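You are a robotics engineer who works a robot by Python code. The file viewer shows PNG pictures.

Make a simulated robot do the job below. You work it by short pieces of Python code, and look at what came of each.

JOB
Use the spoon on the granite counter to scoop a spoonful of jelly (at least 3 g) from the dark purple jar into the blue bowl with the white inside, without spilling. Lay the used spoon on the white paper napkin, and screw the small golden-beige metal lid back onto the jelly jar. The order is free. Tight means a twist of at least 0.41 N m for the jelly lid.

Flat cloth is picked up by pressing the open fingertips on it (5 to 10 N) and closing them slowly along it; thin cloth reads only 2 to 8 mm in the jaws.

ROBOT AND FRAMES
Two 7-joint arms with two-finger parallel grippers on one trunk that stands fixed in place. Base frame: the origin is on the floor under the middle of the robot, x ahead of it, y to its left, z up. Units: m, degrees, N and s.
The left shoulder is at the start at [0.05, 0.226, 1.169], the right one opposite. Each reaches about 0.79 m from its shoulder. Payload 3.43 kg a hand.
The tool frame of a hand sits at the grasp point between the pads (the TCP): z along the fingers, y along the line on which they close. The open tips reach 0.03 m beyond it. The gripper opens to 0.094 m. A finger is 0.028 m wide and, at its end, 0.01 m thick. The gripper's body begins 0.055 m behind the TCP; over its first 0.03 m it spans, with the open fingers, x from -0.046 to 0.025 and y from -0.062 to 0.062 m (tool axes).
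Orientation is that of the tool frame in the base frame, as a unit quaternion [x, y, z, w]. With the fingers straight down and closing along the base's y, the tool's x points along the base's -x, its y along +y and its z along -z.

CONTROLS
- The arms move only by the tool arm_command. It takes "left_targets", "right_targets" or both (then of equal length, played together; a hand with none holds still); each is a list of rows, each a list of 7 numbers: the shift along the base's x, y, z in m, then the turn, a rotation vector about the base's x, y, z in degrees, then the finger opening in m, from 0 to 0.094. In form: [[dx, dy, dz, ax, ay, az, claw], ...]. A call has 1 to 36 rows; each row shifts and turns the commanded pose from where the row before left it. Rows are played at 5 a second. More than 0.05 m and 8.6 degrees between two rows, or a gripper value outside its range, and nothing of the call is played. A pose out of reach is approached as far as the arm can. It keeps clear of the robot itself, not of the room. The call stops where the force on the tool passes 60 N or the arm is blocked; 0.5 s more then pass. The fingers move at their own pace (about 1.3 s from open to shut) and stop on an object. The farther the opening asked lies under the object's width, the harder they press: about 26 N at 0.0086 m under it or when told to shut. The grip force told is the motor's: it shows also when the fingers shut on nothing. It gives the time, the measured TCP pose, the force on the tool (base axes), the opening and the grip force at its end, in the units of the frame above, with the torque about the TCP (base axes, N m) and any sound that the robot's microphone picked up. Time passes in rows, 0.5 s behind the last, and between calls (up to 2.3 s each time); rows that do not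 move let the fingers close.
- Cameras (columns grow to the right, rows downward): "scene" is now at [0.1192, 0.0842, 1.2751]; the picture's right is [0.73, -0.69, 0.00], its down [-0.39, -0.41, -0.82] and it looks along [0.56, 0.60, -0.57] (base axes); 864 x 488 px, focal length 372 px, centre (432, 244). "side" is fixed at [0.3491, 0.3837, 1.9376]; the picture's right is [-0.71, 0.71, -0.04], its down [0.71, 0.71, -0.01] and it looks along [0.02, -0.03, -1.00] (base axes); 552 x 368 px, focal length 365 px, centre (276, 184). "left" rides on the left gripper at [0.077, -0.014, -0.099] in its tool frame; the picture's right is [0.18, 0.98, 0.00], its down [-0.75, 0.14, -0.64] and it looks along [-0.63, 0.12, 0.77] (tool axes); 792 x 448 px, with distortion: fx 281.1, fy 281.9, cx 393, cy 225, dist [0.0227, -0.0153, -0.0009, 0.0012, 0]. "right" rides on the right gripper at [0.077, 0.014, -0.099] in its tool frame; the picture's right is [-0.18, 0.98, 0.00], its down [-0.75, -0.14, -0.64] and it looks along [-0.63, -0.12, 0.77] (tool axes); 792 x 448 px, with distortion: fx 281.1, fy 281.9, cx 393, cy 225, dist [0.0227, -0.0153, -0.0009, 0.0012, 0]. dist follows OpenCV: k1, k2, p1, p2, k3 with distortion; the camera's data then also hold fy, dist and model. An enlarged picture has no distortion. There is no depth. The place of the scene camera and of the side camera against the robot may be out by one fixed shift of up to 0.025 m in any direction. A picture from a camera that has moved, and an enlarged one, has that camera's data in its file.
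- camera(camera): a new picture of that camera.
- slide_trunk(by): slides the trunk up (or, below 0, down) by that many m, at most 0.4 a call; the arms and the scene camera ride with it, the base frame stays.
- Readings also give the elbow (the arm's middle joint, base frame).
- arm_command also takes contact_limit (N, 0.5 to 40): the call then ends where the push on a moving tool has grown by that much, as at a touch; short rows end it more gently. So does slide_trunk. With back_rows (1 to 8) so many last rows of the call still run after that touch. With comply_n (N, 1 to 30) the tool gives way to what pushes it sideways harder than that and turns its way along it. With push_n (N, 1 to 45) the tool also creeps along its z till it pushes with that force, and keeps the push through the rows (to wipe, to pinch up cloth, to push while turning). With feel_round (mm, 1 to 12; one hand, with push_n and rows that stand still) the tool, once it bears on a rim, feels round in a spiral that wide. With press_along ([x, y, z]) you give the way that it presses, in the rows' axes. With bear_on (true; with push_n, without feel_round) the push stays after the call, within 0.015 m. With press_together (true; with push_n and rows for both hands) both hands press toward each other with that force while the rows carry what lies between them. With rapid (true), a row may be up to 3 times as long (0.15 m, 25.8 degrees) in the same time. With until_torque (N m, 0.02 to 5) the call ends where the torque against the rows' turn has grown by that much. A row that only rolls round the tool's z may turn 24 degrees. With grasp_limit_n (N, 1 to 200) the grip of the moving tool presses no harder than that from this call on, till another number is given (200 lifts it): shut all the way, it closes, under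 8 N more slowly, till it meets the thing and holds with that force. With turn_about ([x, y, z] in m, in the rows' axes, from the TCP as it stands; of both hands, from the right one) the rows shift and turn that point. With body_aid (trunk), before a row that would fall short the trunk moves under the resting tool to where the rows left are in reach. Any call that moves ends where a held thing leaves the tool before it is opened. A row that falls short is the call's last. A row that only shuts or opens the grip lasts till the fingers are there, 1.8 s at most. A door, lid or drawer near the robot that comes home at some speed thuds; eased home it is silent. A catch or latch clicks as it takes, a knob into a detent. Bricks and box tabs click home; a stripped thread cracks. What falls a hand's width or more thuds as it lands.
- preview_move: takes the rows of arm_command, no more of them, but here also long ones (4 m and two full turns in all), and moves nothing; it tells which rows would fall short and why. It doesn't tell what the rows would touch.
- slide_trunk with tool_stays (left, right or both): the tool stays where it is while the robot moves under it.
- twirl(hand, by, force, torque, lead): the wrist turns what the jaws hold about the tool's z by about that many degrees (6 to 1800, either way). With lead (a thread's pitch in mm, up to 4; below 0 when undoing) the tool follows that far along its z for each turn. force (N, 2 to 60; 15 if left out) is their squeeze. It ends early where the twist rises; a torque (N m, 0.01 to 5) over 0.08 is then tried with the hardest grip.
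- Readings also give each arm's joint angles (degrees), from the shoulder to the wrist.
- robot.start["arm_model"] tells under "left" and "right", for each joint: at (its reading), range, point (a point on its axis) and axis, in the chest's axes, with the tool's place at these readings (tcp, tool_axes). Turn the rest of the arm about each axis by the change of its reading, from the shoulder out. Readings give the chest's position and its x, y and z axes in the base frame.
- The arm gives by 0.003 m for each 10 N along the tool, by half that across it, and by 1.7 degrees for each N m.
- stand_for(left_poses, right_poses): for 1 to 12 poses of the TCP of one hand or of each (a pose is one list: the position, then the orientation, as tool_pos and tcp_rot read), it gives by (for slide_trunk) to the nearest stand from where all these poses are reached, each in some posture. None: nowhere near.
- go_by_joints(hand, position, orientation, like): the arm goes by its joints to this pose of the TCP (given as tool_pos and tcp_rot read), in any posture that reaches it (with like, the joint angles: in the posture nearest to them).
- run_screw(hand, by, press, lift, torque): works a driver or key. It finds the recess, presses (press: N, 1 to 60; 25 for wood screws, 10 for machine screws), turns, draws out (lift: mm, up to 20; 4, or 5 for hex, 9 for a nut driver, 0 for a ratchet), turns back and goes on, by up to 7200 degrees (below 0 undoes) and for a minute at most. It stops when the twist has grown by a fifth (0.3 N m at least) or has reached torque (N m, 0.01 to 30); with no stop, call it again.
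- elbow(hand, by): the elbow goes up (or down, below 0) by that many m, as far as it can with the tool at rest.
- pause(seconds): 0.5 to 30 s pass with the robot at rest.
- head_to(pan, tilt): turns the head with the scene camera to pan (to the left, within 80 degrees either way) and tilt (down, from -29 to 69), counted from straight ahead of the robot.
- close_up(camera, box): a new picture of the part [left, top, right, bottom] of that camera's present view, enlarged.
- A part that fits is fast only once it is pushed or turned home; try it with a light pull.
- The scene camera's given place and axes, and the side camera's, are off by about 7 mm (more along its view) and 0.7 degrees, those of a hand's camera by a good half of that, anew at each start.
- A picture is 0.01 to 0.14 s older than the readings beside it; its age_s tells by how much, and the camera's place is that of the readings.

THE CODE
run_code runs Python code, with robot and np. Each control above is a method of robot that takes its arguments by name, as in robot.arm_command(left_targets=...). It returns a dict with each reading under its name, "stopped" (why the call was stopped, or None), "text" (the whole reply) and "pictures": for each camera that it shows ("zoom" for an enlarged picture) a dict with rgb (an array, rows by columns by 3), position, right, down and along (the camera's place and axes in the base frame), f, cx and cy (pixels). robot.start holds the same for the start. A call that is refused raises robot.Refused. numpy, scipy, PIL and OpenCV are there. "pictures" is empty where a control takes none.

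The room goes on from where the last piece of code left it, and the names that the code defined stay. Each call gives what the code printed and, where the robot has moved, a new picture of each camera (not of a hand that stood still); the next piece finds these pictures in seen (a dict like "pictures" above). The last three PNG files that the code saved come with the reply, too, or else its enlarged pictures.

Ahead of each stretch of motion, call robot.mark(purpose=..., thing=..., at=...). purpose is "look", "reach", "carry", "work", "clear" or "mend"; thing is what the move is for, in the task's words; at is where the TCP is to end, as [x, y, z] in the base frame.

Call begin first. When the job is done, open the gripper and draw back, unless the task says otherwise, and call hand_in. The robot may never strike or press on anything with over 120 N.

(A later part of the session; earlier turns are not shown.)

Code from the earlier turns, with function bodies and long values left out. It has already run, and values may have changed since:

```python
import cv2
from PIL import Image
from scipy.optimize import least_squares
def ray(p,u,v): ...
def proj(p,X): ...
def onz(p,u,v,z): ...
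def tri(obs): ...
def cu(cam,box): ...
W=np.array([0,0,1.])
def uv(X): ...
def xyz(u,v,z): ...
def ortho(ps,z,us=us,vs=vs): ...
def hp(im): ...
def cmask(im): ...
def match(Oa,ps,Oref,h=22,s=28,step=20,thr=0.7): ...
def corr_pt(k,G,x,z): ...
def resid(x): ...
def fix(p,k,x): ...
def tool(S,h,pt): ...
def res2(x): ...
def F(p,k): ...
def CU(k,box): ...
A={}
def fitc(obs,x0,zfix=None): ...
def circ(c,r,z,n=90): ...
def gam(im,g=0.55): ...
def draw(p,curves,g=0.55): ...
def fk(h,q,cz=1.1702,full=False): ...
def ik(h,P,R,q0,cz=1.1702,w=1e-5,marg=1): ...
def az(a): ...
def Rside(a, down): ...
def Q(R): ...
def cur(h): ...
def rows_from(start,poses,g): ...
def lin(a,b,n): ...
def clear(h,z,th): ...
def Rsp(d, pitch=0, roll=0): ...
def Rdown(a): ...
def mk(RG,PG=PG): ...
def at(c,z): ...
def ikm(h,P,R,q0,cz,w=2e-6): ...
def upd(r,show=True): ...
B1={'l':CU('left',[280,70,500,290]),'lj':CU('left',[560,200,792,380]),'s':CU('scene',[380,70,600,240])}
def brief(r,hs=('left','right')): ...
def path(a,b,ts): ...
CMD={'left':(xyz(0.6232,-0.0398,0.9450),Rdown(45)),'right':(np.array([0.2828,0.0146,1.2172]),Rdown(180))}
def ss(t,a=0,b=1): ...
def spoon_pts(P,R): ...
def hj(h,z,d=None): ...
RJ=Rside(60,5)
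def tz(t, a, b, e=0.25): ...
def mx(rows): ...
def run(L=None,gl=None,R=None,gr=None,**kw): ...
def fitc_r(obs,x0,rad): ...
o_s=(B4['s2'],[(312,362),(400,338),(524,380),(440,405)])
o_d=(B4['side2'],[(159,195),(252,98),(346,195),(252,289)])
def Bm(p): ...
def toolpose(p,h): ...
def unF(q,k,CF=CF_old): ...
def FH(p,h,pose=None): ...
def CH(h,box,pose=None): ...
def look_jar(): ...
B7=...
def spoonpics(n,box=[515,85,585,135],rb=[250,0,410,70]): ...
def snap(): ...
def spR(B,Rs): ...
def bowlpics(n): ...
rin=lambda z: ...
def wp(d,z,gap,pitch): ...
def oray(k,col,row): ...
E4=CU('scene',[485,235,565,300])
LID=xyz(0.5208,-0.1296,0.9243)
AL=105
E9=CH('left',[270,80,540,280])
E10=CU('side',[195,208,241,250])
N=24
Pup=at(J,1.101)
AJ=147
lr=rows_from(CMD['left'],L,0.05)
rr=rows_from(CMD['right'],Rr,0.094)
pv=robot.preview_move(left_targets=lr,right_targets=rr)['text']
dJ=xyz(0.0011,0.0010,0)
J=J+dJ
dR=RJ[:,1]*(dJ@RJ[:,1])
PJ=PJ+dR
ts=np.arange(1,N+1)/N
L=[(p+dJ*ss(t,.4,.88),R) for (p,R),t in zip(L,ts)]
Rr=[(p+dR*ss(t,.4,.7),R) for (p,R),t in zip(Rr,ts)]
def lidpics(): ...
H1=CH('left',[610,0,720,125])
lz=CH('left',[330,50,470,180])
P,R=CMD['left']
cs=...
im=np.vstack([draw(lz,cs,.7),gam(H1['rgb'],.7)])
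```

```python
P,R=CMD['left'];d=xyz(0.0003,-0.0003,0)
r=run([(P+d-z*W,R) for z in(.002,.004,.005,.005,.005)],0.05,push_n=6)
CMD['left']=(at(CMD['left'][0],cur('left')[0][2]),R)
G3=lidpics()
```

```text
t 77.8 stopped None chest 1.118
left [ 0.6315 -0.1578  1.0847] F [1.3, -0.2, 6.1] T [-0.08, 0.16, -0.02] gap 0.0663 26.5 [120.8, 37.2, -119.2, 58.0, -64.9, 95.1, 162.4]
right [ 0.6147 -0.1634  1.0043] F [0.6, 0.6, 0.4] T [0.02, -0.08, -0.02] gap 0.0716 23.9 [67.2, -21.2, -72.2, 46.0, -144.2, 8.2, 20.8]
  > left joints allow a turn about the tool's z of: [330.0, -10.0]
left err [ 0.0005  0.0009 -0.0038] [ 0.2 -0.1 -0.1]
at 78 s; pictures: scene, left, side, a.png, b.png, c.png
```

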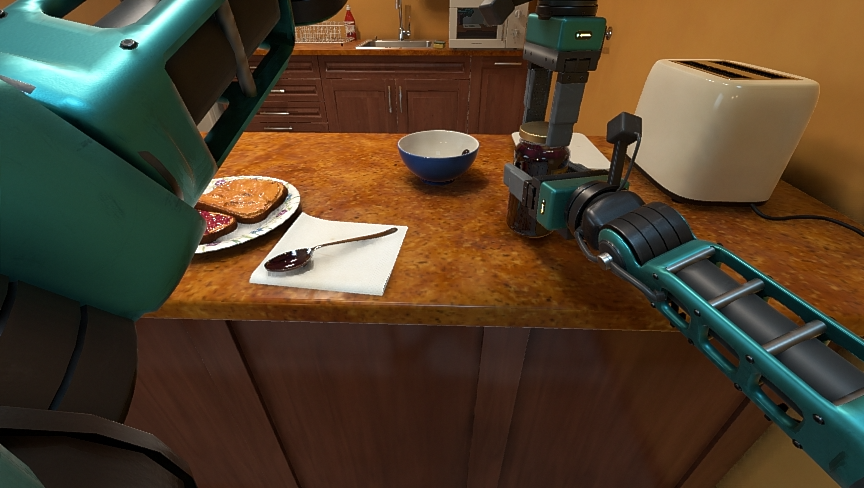

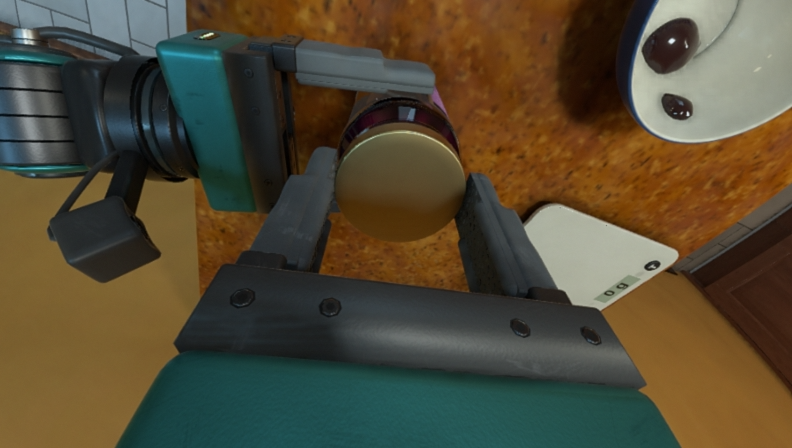

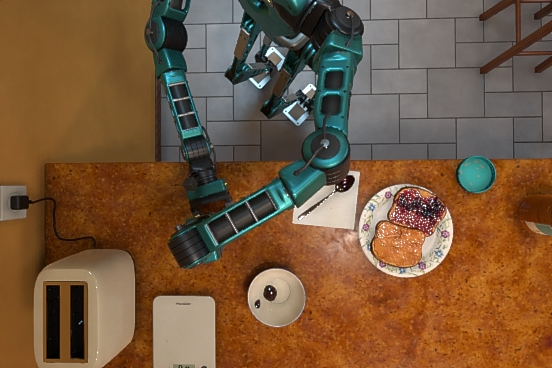

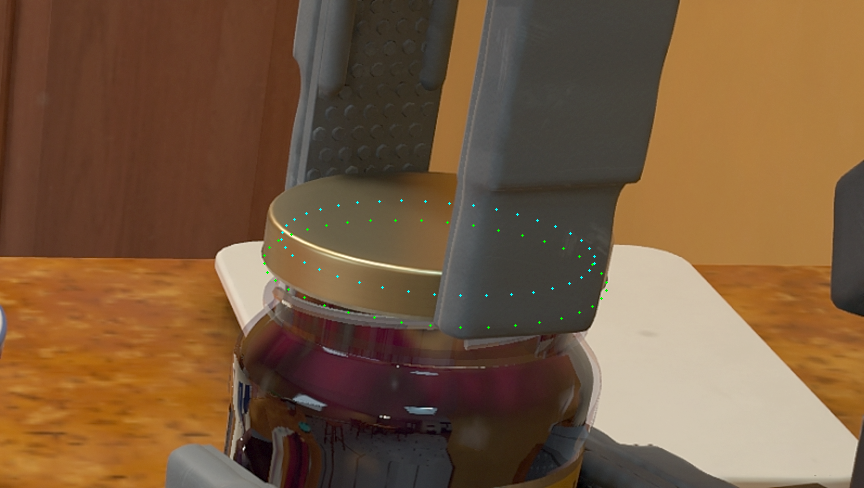

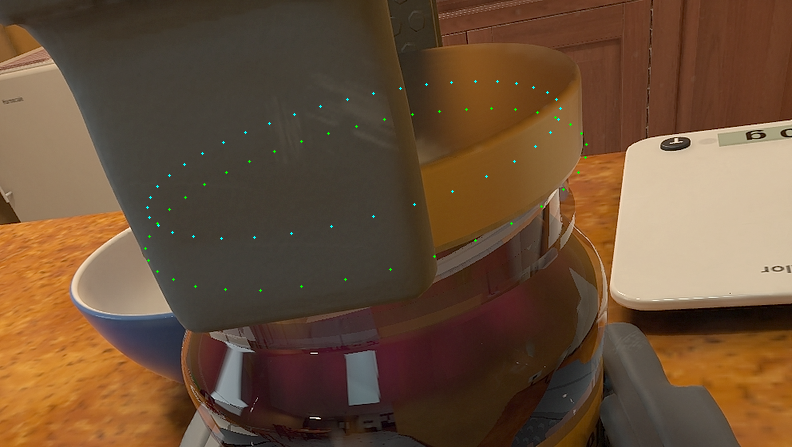

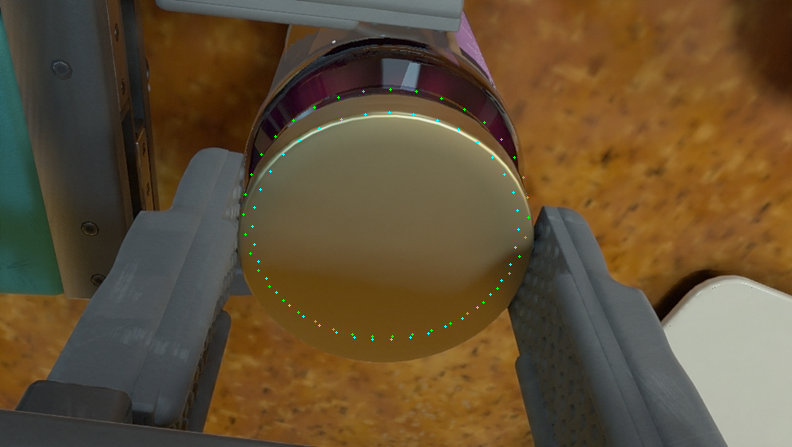

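```python
def yaw(): R=cur('left')[1];return np.degrees(np.arctan2(R[1,0],R[0,0]))
robot.mark(purpose='work',thing='screw the lid onto the jelly jar',at=at(J,1.082).tolist())
st=[6]+[12]*17+[9]+[6]*17
r=brief(robot.arm_command(left_targets=[[0,0,0,0,0,-a,0.05] for a in st],push_n=6,until_torque=0.25))
print(sum(st),yaw())
CMD['left']=(at(CMD['left'][0],cur('left')[0][2]),Rdown(yaw()))
G4=lidpics()
```

```text
t 80.0 stopped stopped in row 9 (left hand): the torque grew by the amount asked; the commanded pose is now the measured one chest 1.1179
left [ 0.6311 -0.1587  1.0825] F [-0.8, 0.4, 0.8] T [0.01, 0.04, -0.38] gap 0.0663 26.0 [116.8, 38.8, -110.5, 58.2, -71.1, 98.2, 84.8]
right [ 0.6157 -0.1632  1.0044] F [1.8, 1.4, 0.6] T [0.0, 0.07, 0.29] gap 0.0716 23.3 [67.3, -20.9, -72.5, 46.5, -143.9, 8.2, 20.8]
  > left joints allow a turn about the tool's z of: [260.0, -90.0]
  > stopped in row 9 (left hand): the torque grew by the amount asked; the commanded pose is now the measured one
321 67.72995850044157
at 80 s; pictures: scene, left, side, a.png, b.png, c.png
```

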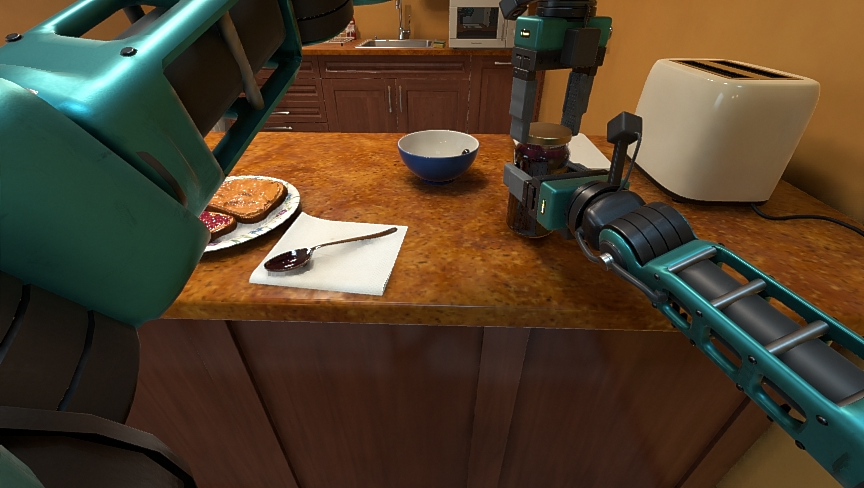

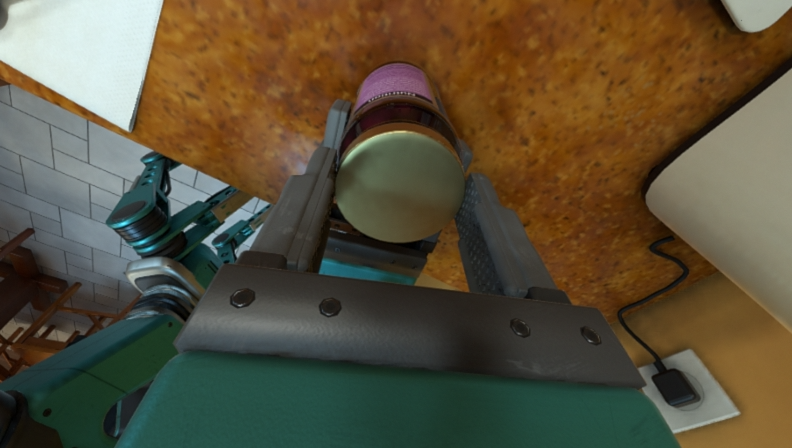

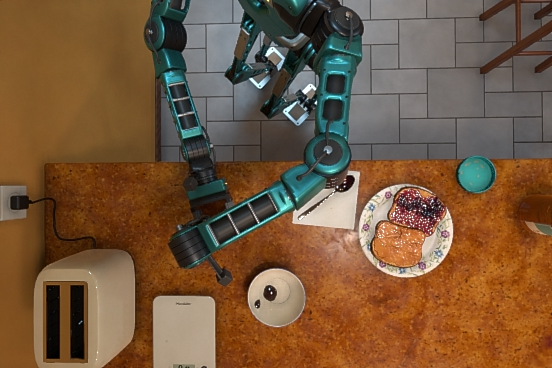

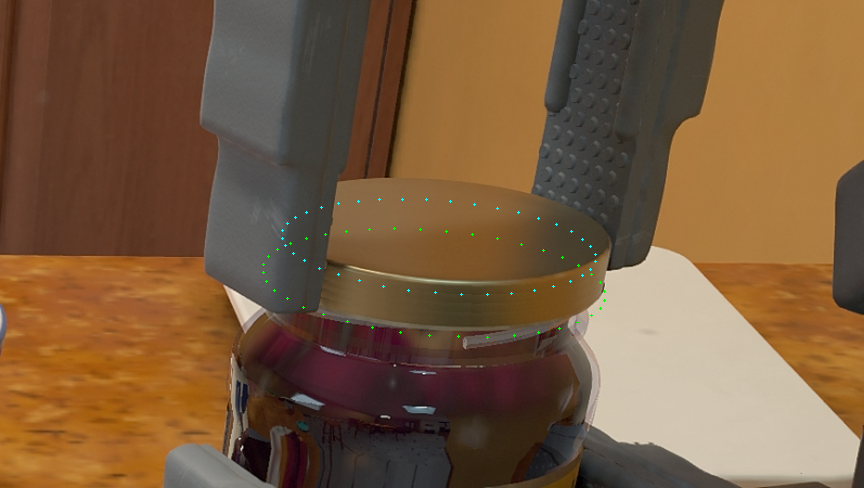

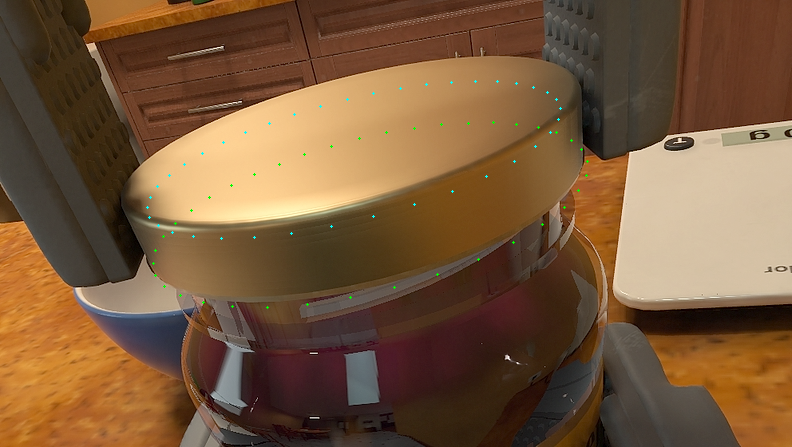

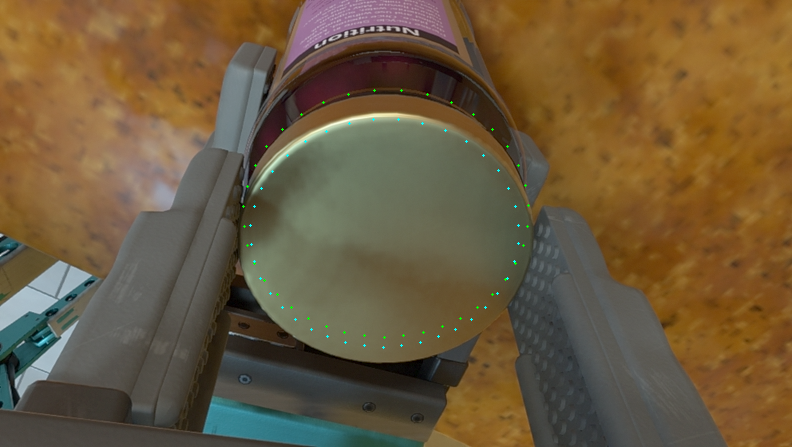

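```python
def twist(a,n,**kw):
    r=brief(robot.arm_command(left_targets=[[0,0,0,0,0,-a/n,0.05]]*n+[[0,0,0,0,0,0,0.05]]*2,**kw));print('yaw',yaw());return r
r=twist(4.5,3,push_n=6)
```

```text
t 81.2 stopped None chest 1.1179
left [ 0.6312 -0.1592  1.0823] F [2.4, -0.1, 4.7] T [0.06, 0.14, 0.37] gap 0.0663 26.1 [116.4, 38.6, -110.1, 57.8, -71.3, 98.4, 81.6]
right [ 0.6156 -0.1633  1.0043] F [-3.0, -0.4, -0.1] T [-0.02, 0.13, -0.27] gap 0.0716 23.3 [65.7, -21.5, -69.7, 46.7, -147.0, 9.8, 20.5]
  > left joints allow a turn about the tool's z of: [250.0, -90.0]
yaw 64.67875415948254
at 81 s; pictures: scene, left, side
```

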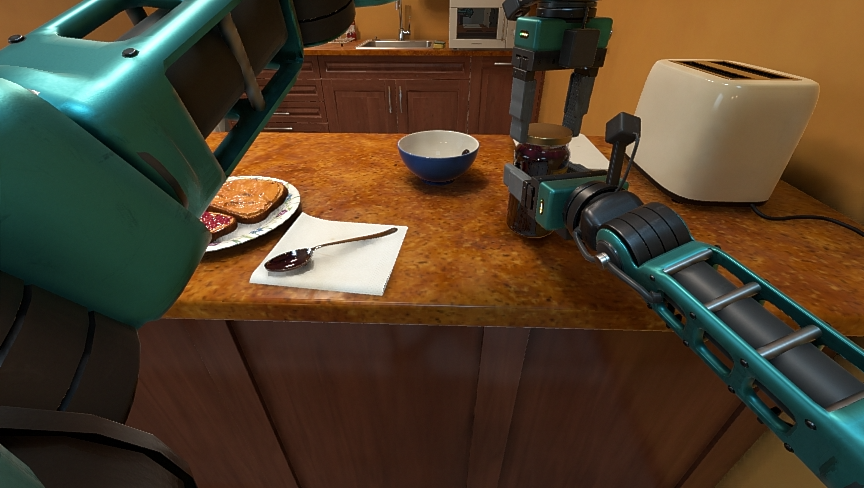

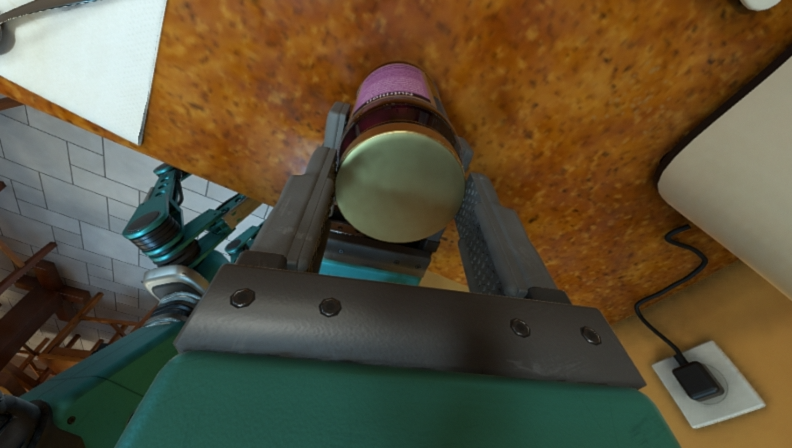

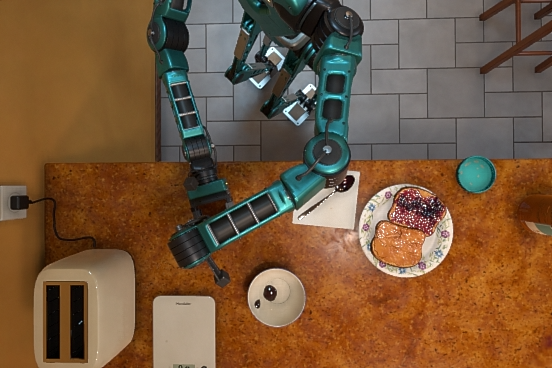

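```python
K0=CH('left',[330,50,470,180]);K0r=CH('right',[280,30,480,280])
r=twist(3,2,push_n=6)
K1=CH('left',[330,50,470,180]);K1r=CH('right',[280,30,480,280])
Image.fromarray(np.vstack([np.hstack([K0['rgb'],gam(K0r['rgb'],.7)]),np.hstack([K1['rgb'],gam(K1r['rgb'],.7)])])).save('a.png')
```

```text
t 82.2 stopped None chest 1.1188
left [ 0.6311 -0.1595  1.0823] F [0.7, -0.3, 5.8] T [0.03, 0.19, 0.42] gap 0.0663 26.5 [116.2, 38.6, -109.8, 57.7, -71.5, 98.5, 78.7]
right [ 0.6156 -0.1633  1.0043] F [-3.8, -0.9, -0.5] T [-0.03, 0.12, -0.29] gap 0.0716 23.1 [65.6, -21.5, -69.6, 46.6, -147.1, 9.8, 20.5]
  > left joints allow a turn about the tool's z of: [250.0, -90.0]
yaw 61.750529092087774
at 82 s; pictures: scene, side, a.png
```

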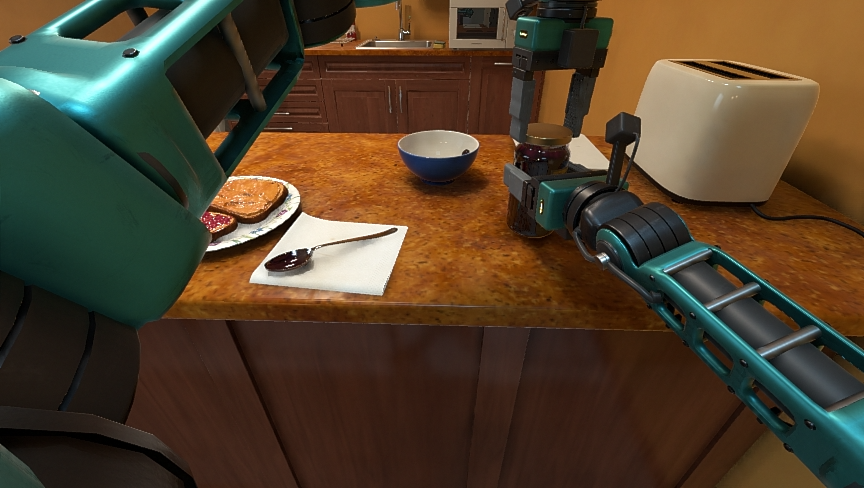

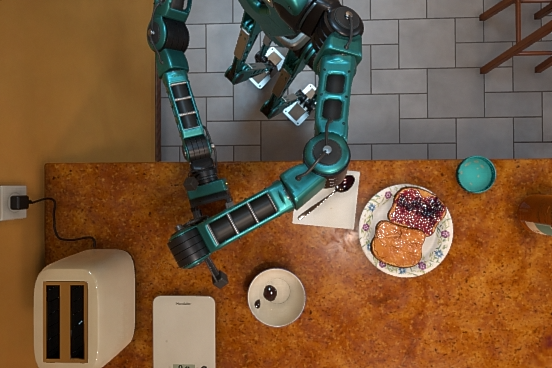

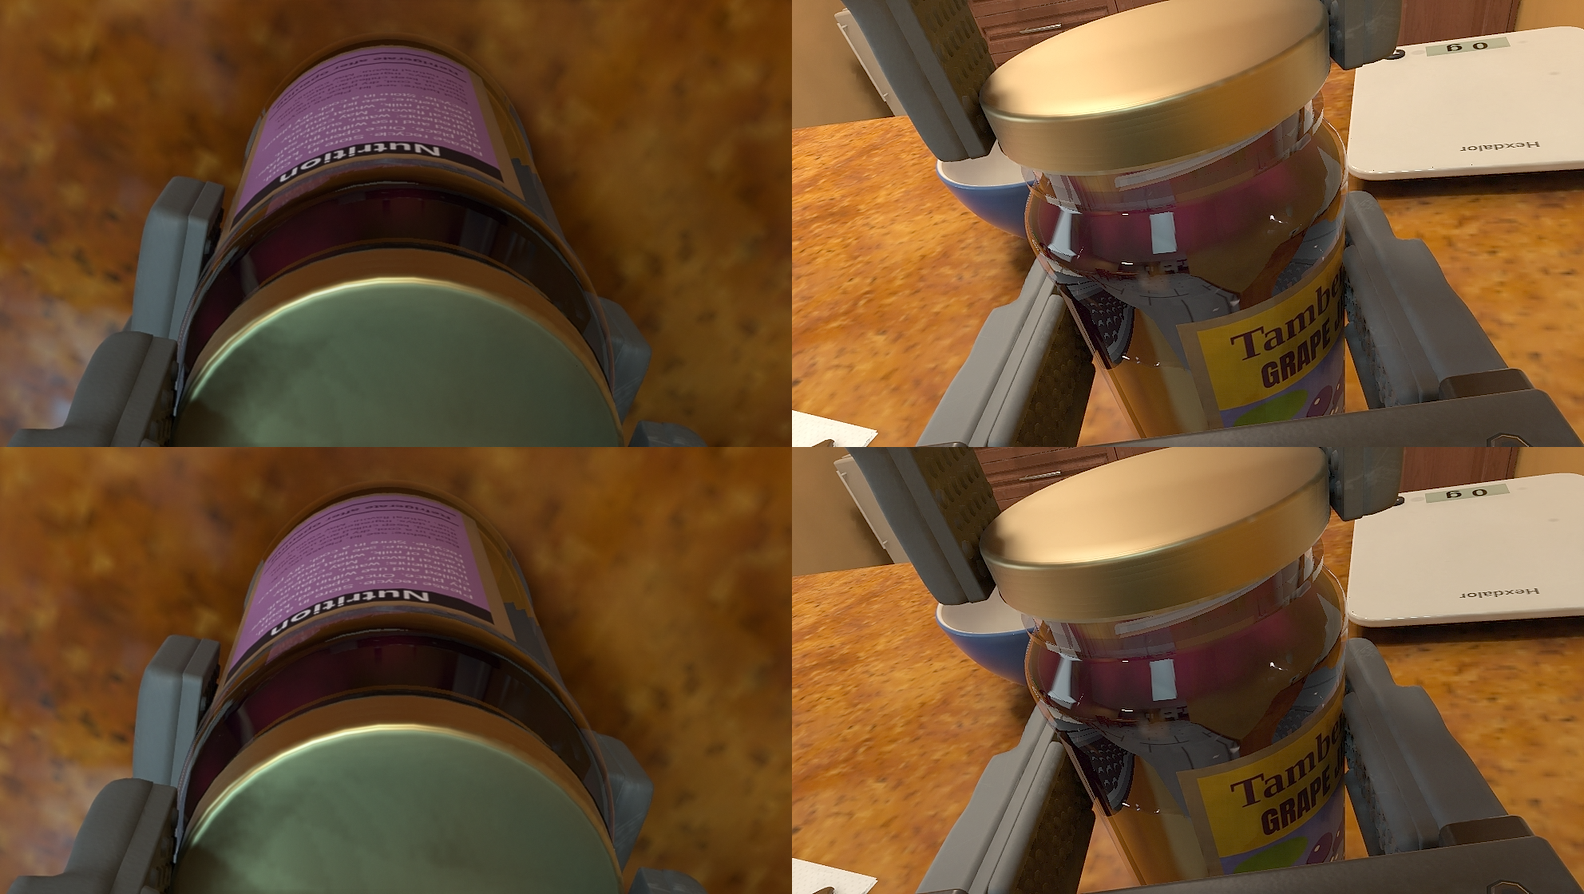

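```python
r=twist(10,5,push_n=6)
K2=CH('left',[330,50,470,180]);K2r=CH('right',[280,30,480,280])
Image.fromarray(np.vstack([np.hstack([K1['rgb'],gam(K1r['rgb'],.7)]),np.hstack([K2['rgb'],gam(K2r['rgb'],.7)])])).save('a.png')
```

```text
t 84.0 stopped None chest 1.1187
left [ 0.633  -0.1587  1.0823] F [6.4, 0.9, 5.2] T [0.06, -0.14, 0.99] gap 0.0667 26.0 [115.9, 39.1, -108.9, 58.1, -72.4, 98.1, 70.0]
right [ 0.6157 -0.1628  1.0038] F [-6.4, -1.4, -0.4] T [-0.04, -0.04, -0.87] gap 0.0716 23.4 [64.1, -22.4, -66.8, 46.5, -150.4, 10.8, 20.1]
  > left joints allow a turn about the tool's z of: [240.0, -100.0]
yaw 52.876425323530334
at 84 s; pictures: scene, left, side, a.png
```

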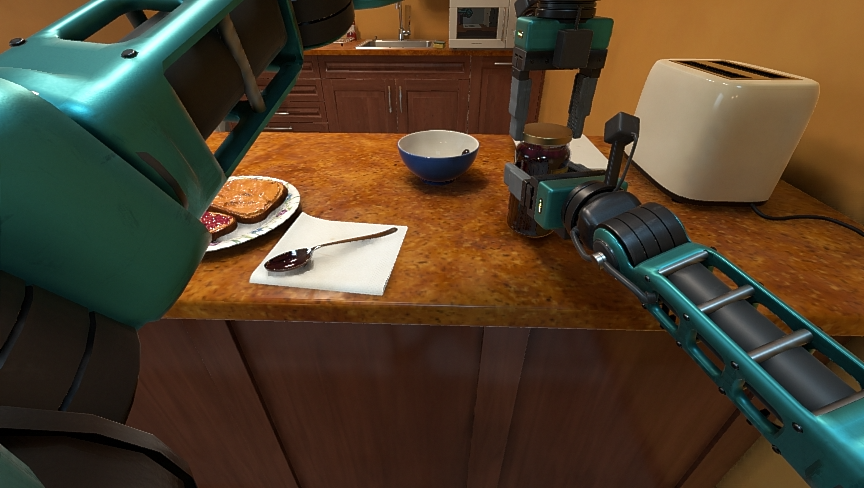

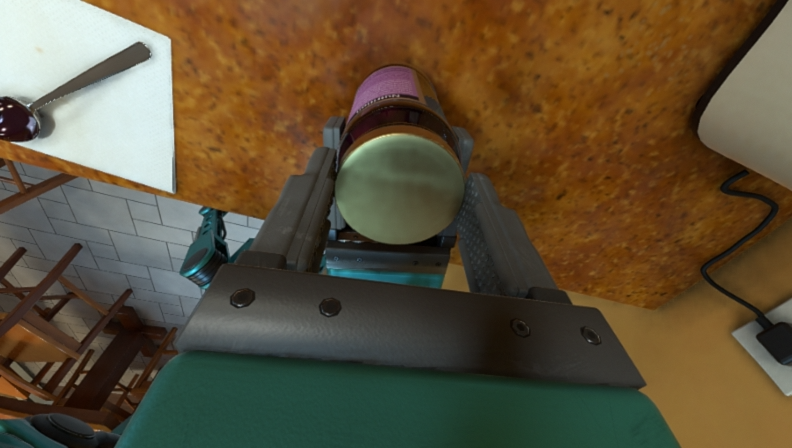

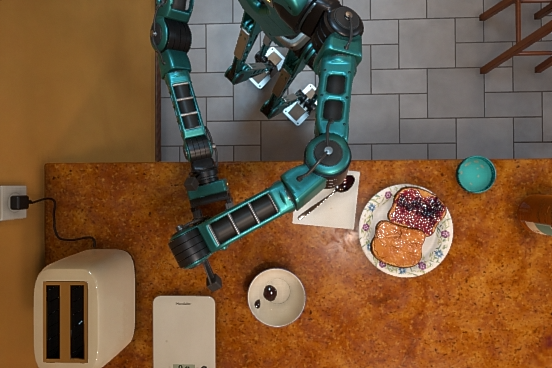

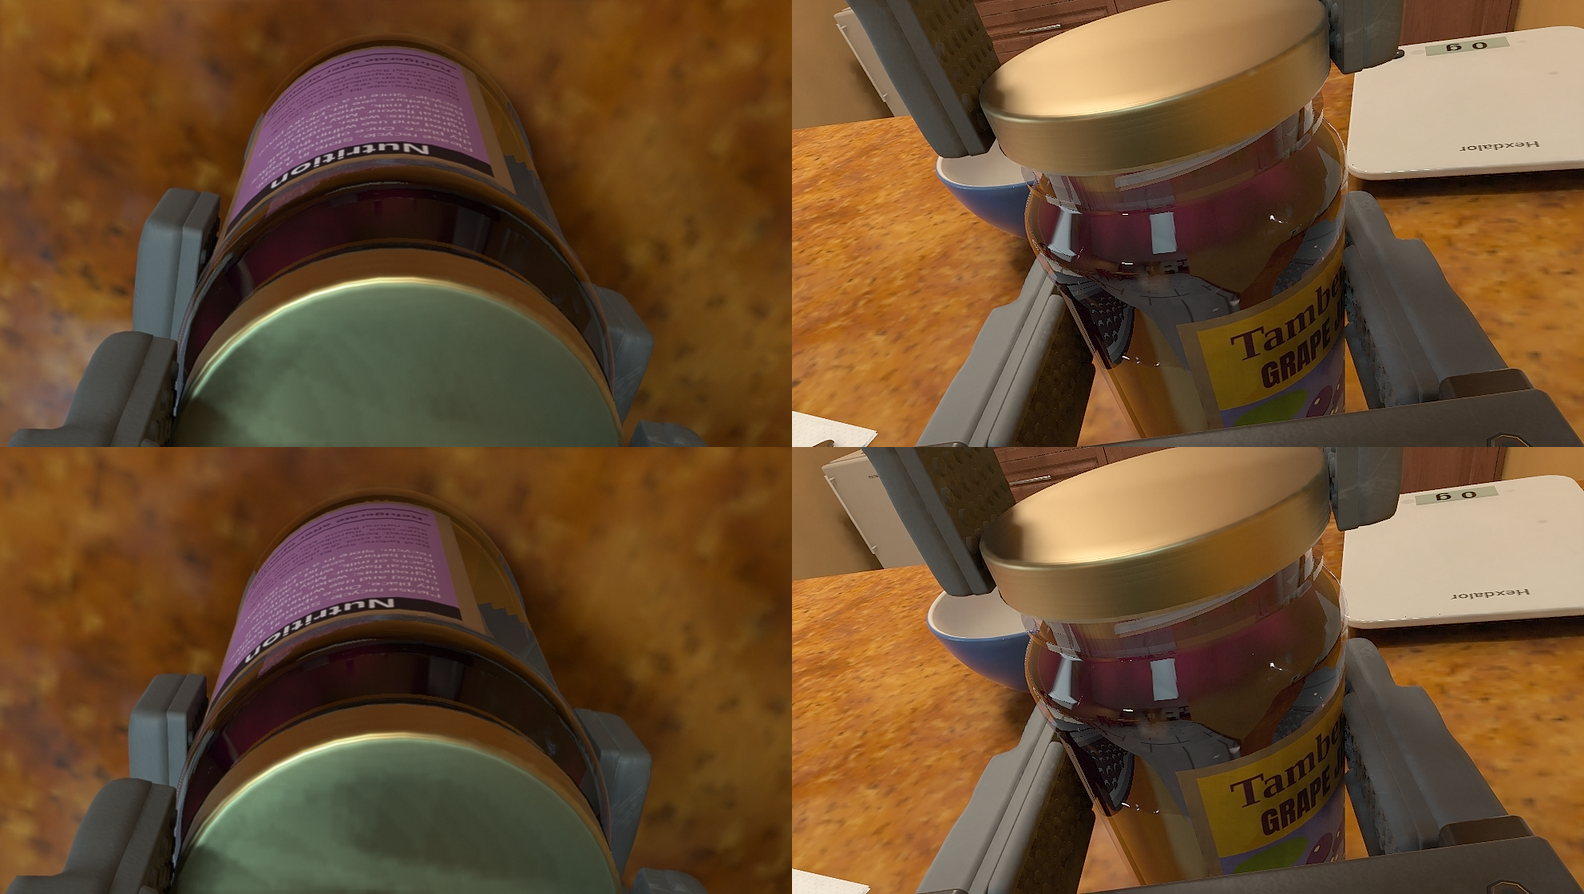

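```python
pr=cur('right')
M1=CH('right',[265,15,470,135],pr);M2=CU('scene',[508,112,582,160])
Image.fromarray(cv2.resize(gam(M1['rgb'],.7),None,fx=2,fy=2,interpolation=cv2.INTER_CUBIC)).save('a.png');Image.fromarray(gam(M2['rgb'],.7)).save('b.png')
print(np.degrees(np.arccos(-cur('left')[1][2,2])),cur('left')[1][:,2])
```

```text
0.8106563206076947 [ 0.0134  0.0044 -0.9999]
at 84 s; pictures: a.png, b.png
```

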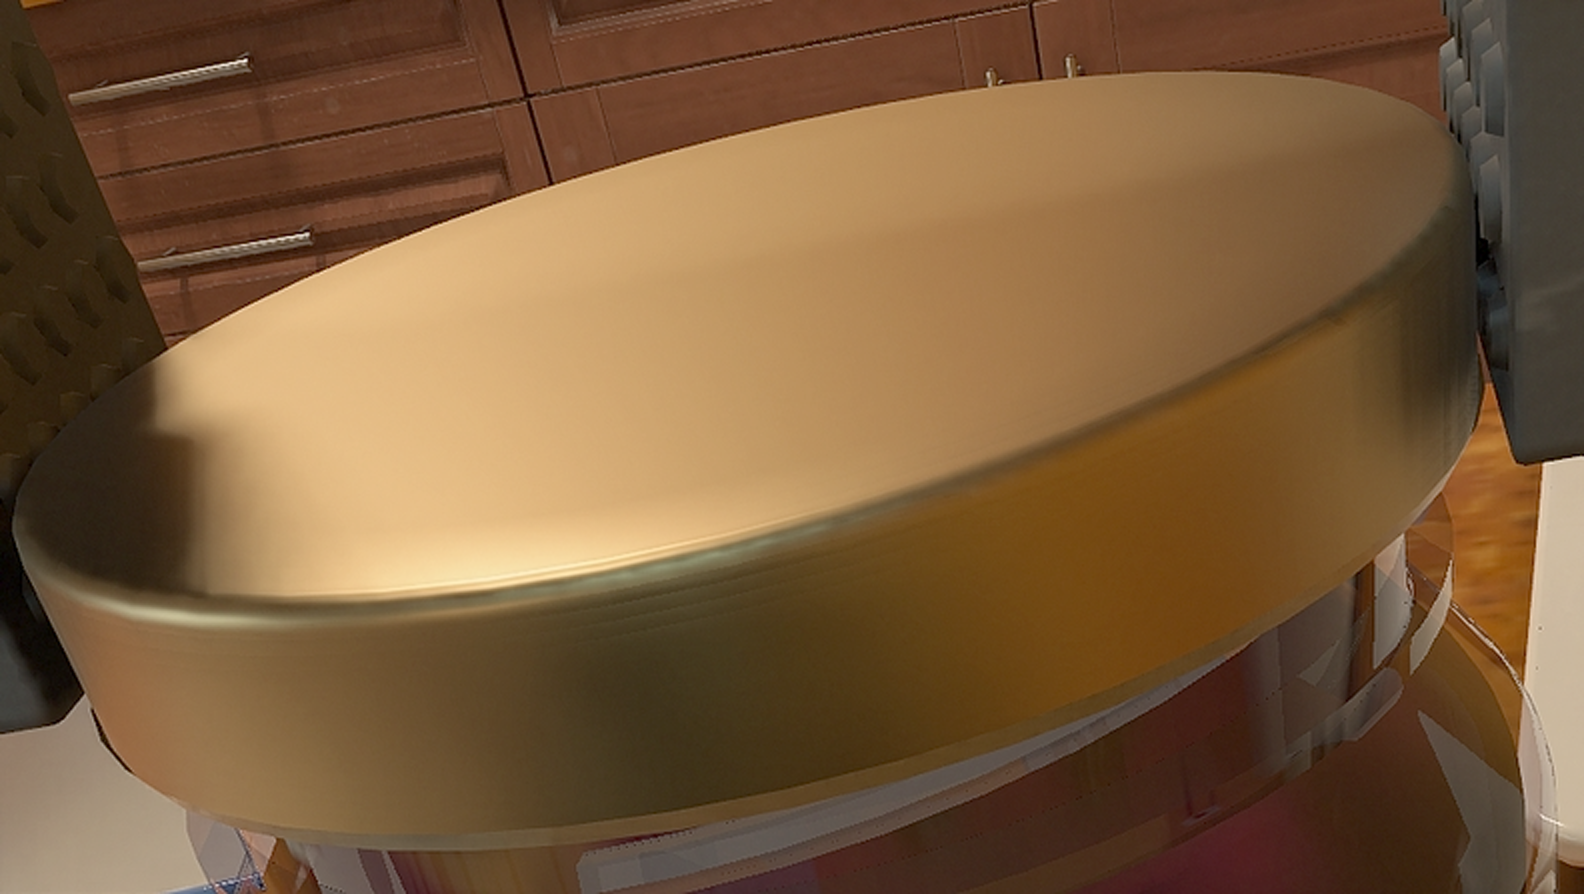

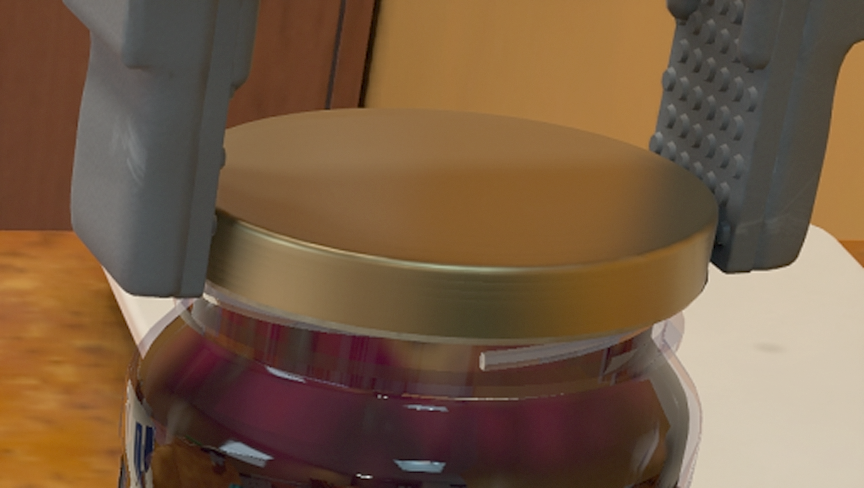

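```python
def fit3(obs,x0,rad):
    def r(x):
        n=np.array([x[3],x[4],1]);n=n/np.linalg.norm(n);out=[]
        for p,pts,dz,rr_ in obs:
            c=x[:3]+dz*n
            for u,v in pts:
                o,d=ray(p,u,v);X=o+d*((c-o)@n)/(d@n);out.append(np.linalg.norm(X-c)-rr_)
        return out
    s=least_squares(r,np.r_[x0,0,0],x_scale=0.001);return uv(s.x[:3]),np.degrees(s.x[3:]),np.std(s.fun)
top=np.array([(17,495),(80,410),(200,331),(400,240),(600,170),(800,119),(1000,85),(1200,71),(1350,86),(1440,125)])/2
bot=np.array([(135,773),(240,830),(430,850),(640,834),(900,773),(1100,707),(1300,608),(1420,515)])/2
print('lid',fit3([(M1,top,0,0.0327),(M1,bot,-0.009,0.0333)],J,0))
print('lid scene',fit3([(M2,[(230,127),(300,112),(380,108),(500,116),(600,136),(690,174)],0,0.0327),(M2,[(220,292),(300,321),(450,342),(600,337),(680,313)],-0.009,0.0333)],J,0))
print('rim',fit3([(B7['r'],[(150,222),(200,169),(300,123),(400,96),(480,88),(530,96),(556,120),(500,174),(400,214),(250,243),(180,241)],0,0.0298)],J,0))
print('rim scene',fit3([(o_s[0],o_s[1],0,0.03),(o_d[0],o_d[1],0,0.03)],J,0))
print('lid on counter',fit3([(E4,[(222,210),(290,139),(390,123),(500,144),(590,200),(624,265)],0,0.0327),(E4,[(215,270),(300,372),(450,409),(560,389),(610,340)],-0.009,0.0333)],LID,0))
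```

```text
lid (array([ 0.6309, -0.1591,  1.0625]), array([-0.4577, -0.3298]), np.float64(0.00014737794495963397))
lid scene (array([ 0.6259, -0.1572,  1.0646]), array([ 0.0013, -0.1661]), np.float64(0.00012864331279205155))
rim (array([ 0.631 , -0.1588,  1.0584]), array([-0.6199,  0.7405]), np.float64(0.0004386040341219724))
rim scene (array([ 0.6293, -0.159 ,  1.0597]), array([-1.49 ,  0.606]), np.float64(0.00024907627577578555))
lid on counter (array([ 0.5179, -0.1291,  0.927 ]), array([ 0.1609, -0.217 ]), np.float64(0.00012915440960274308))
at 84 s; pictures: none, as the robot has not moved
```

```python
G5=CH('right',[220,0,540,190])
def edge(p,xs,y0,y1):
    im=p['rgb'].astype(float);g=im[...,1]/(im[...,0]+5);out=[]
    for x in xs:
        col=g[y0:y1,x-1:x+2].mean(1);d=np.convolve(col,[1,1,0,-1,-1],'same');d[:3]=0;d[-3:]=0;i=np.argmax(d);out.append((x,y0+i))
    return out
for n,p in (('0deg',G3['r']),('81deg',G4['r']),('94deg',G5)):
    e=edge(p,[450,470,490,510,530],25,85);zs=[]
    for u,v in e:
        o,d=ray(p,u,v);a=d[:2]@d[:2];b=d[:2]@(o-J)[:2];c=(o-J)[:2]@(o-J)[:2]-0.0327**2;t=(-b+np.sqrt(b*b-a*c))/a;zs.append((o+t*d)[2])
    print(n,e,np.round(zs,4))
p=B7['r']
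for u,v in [(450,89),(480,88),(510,91)]:
    o,d=ray(p,u,v);Jo=J-dJ;a=d[:2]@d[:2];b=d[:2]@(o-Jo)[:2];c=(o-Jo)[:2]@(o-Jo)[:2]-0.0295**2;t=(-b+np.sqrt(b*b-a*c))/a;print('rim',(o+t*d)[2])
Image.fromarray(np.vstack([np.hstack([gam(B7['r']['rgb'],.7),gam(G3['r']['rgb'],.7)]),np.hstack([gam(G4['r']['rgb'],.7),gam(G5['rgb'],.7)])])).save('a.png')
Image.fromarray(cv2.resize(gam(B1['lj']['rgb'],.6),None,fx=2,fy=2,interpolation=cv2.INTER_CUBIC)).save('b.png')
Image.fromarray(cu('side',[445,145,552,235])['rgb']).save('c.png')
```

```text
0deg [(450, np.int64(45)), (470, np.int64(30)), (490, np.int64(43)), (510, np.int64(42)), (530, np.int64(44))] [1.0643 1.0661 1.0641 1.0642 1.0641]
81deg [(450, np.int64(58)), (470, np.int64(56)), (490, np.int64(56)), (510, np.int64(56)), (530, np.int64(58))] [1.0625 1.0625 1.0624 1.0624 1.0623]
94deg [(450, np.int64(60)), (470, np.int64(59)), (490, np.int64(58)), (510, np.int64(58)), (530, np.int64(60))] [1.0622 1.0621 1.0621 1.0621 1.062 ]
rim 1.05899832528881
rim 1.0590035595759266
rim 1.0588656105624563
at 84 s; pictures: a.png, b.png, c.png
```

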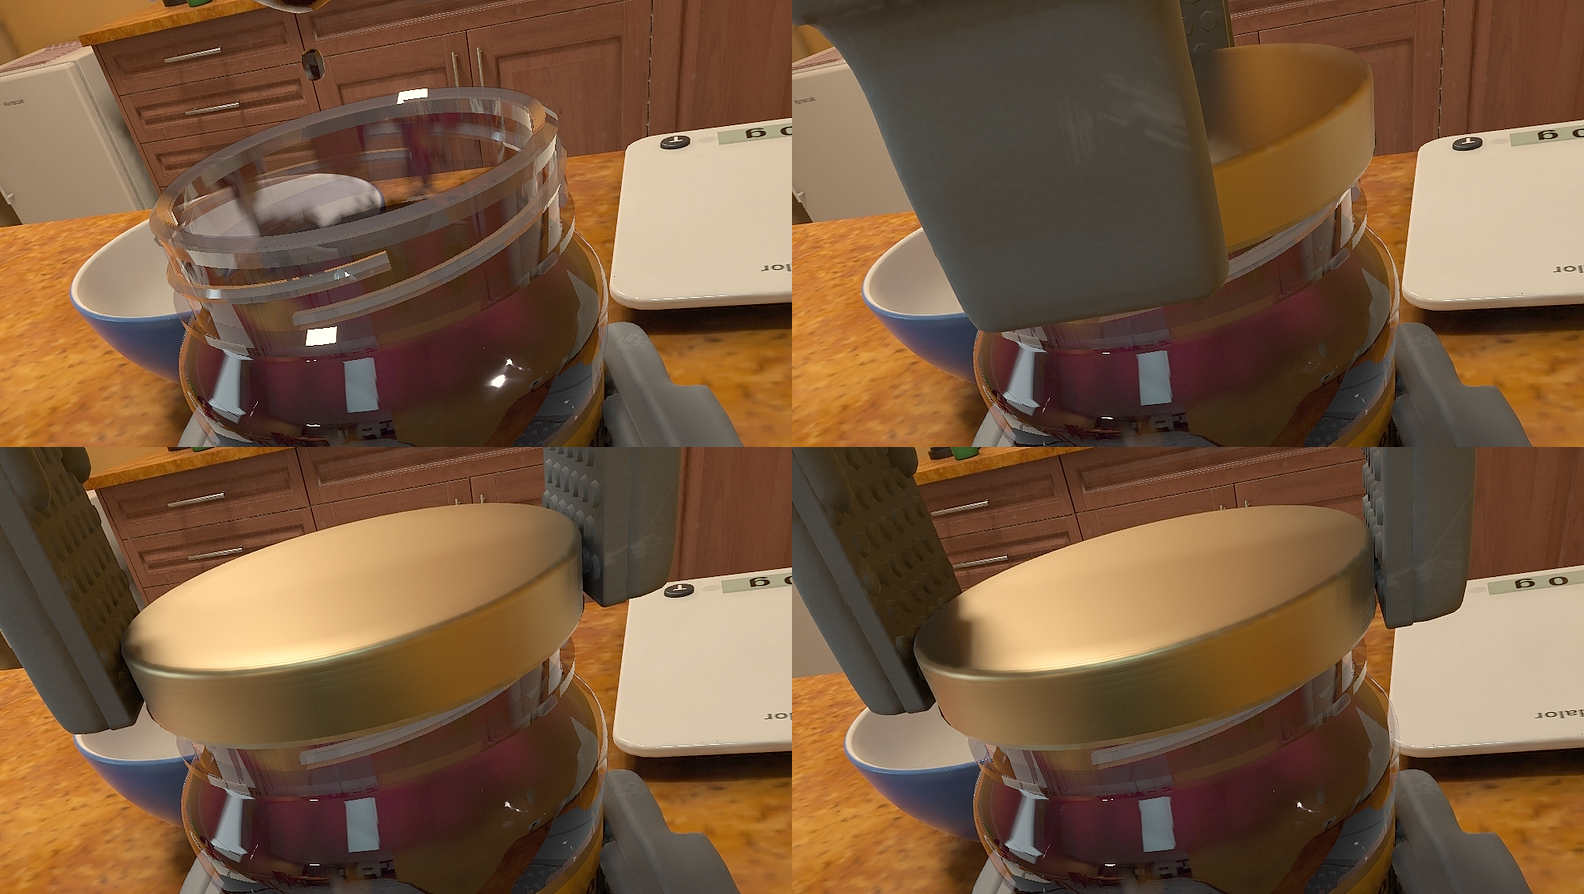

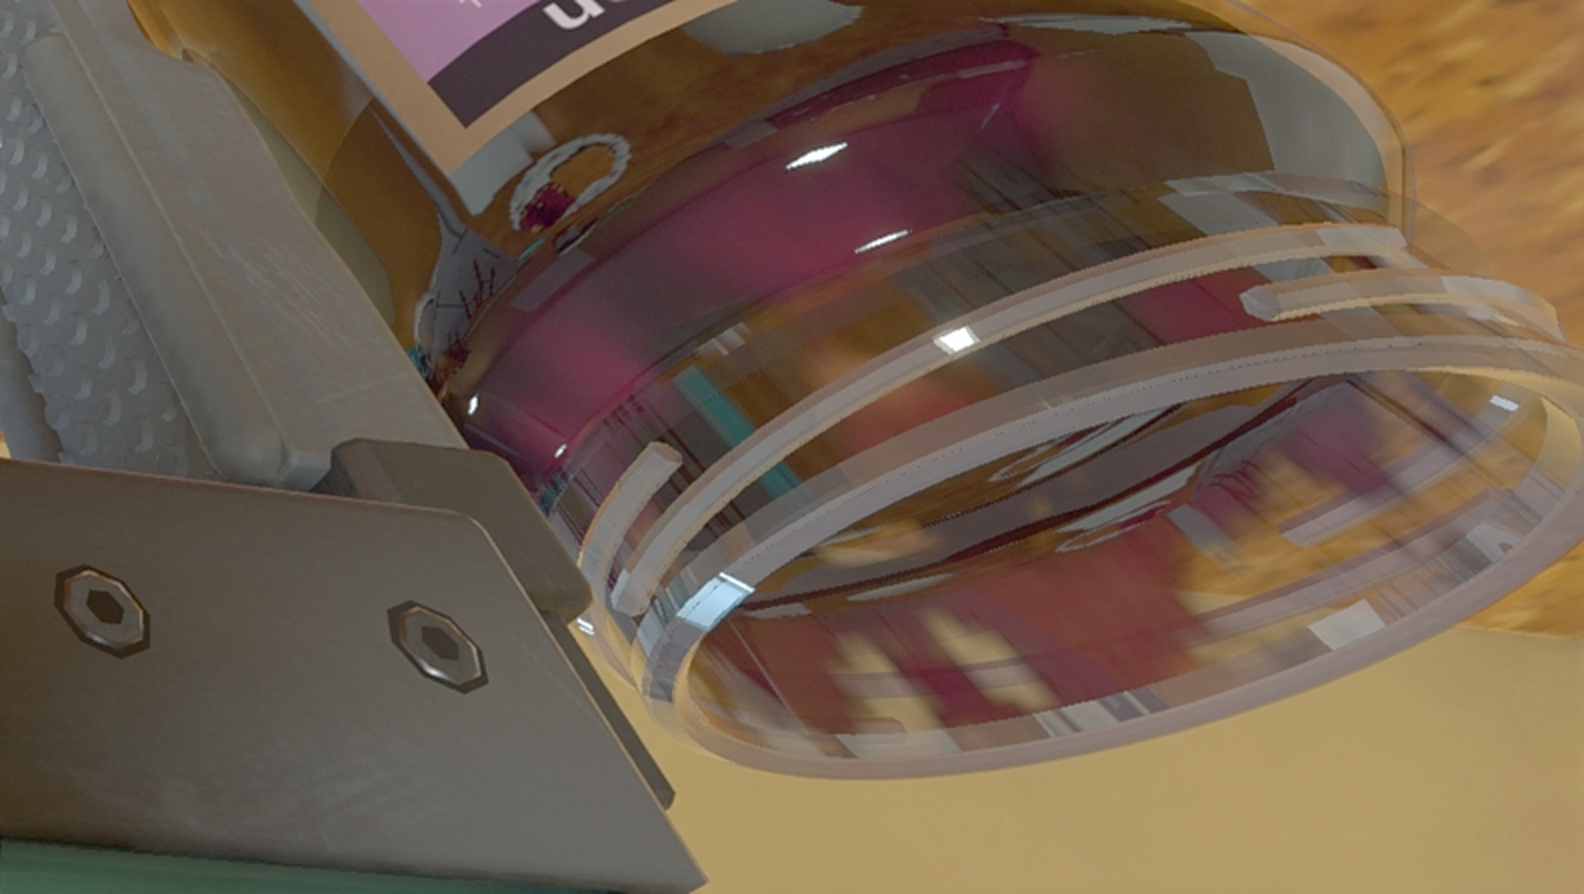

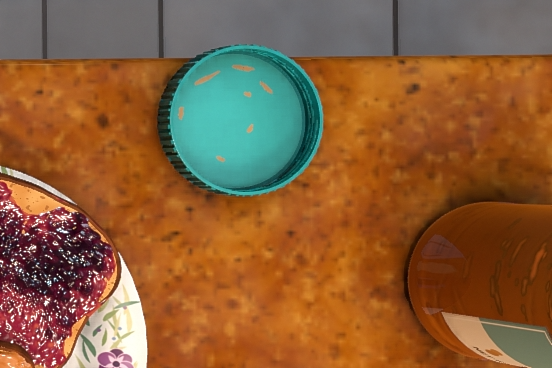

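```python
robot.mark(purpose='work',thing='light pull to check the jelly lid',at=at(J,1.084).tolist())
r=brief(robot.arm_command(left_targets=[[0,0,0.002,0,0,1.0,0.05]]*2+[[0,0,0,0,0,0,0.05]]*2));print(yaw())
G6=CH('right',[220,0,540,190]);print(edge(G6,[450,470,490,510,530],25,85))
Image.fromarray(np.hstack([gam(G5['rgb'],.7),gam(G6['rgb'],.7)])).save('a.png')
```

```text
t 84.8 stopped None chest 1.1189
left [ 0.6331 -0.1585  1.0823] F [3.7, 0.2, -0.3] T [-0.05, -0.31, 0.59] gap 0.0667 25.8 [116.0, 39.1, -108.9, 58.3, -72.4, 98.2, 70.9]
right [ 0.6159 -0.1626  1.0038] F [-3.2, 0.6, -0.2] T [0.0, 0.05, -0.52] gap 0.0716 23.0 [65.3, -21.8, -68.9, 46.5, -147.9, 9.9, 20.4]
  > left joints allow a turn about the tool's z of: [240.0, -100.0]
53.74736975482991
[(450, np.int64(60)), (470, np.int64(59)), (490, np.int64(58)), (510, np.int64(58)), (530, np.int64(60))]
at 85 s; pictures: scene, side, a.png
```

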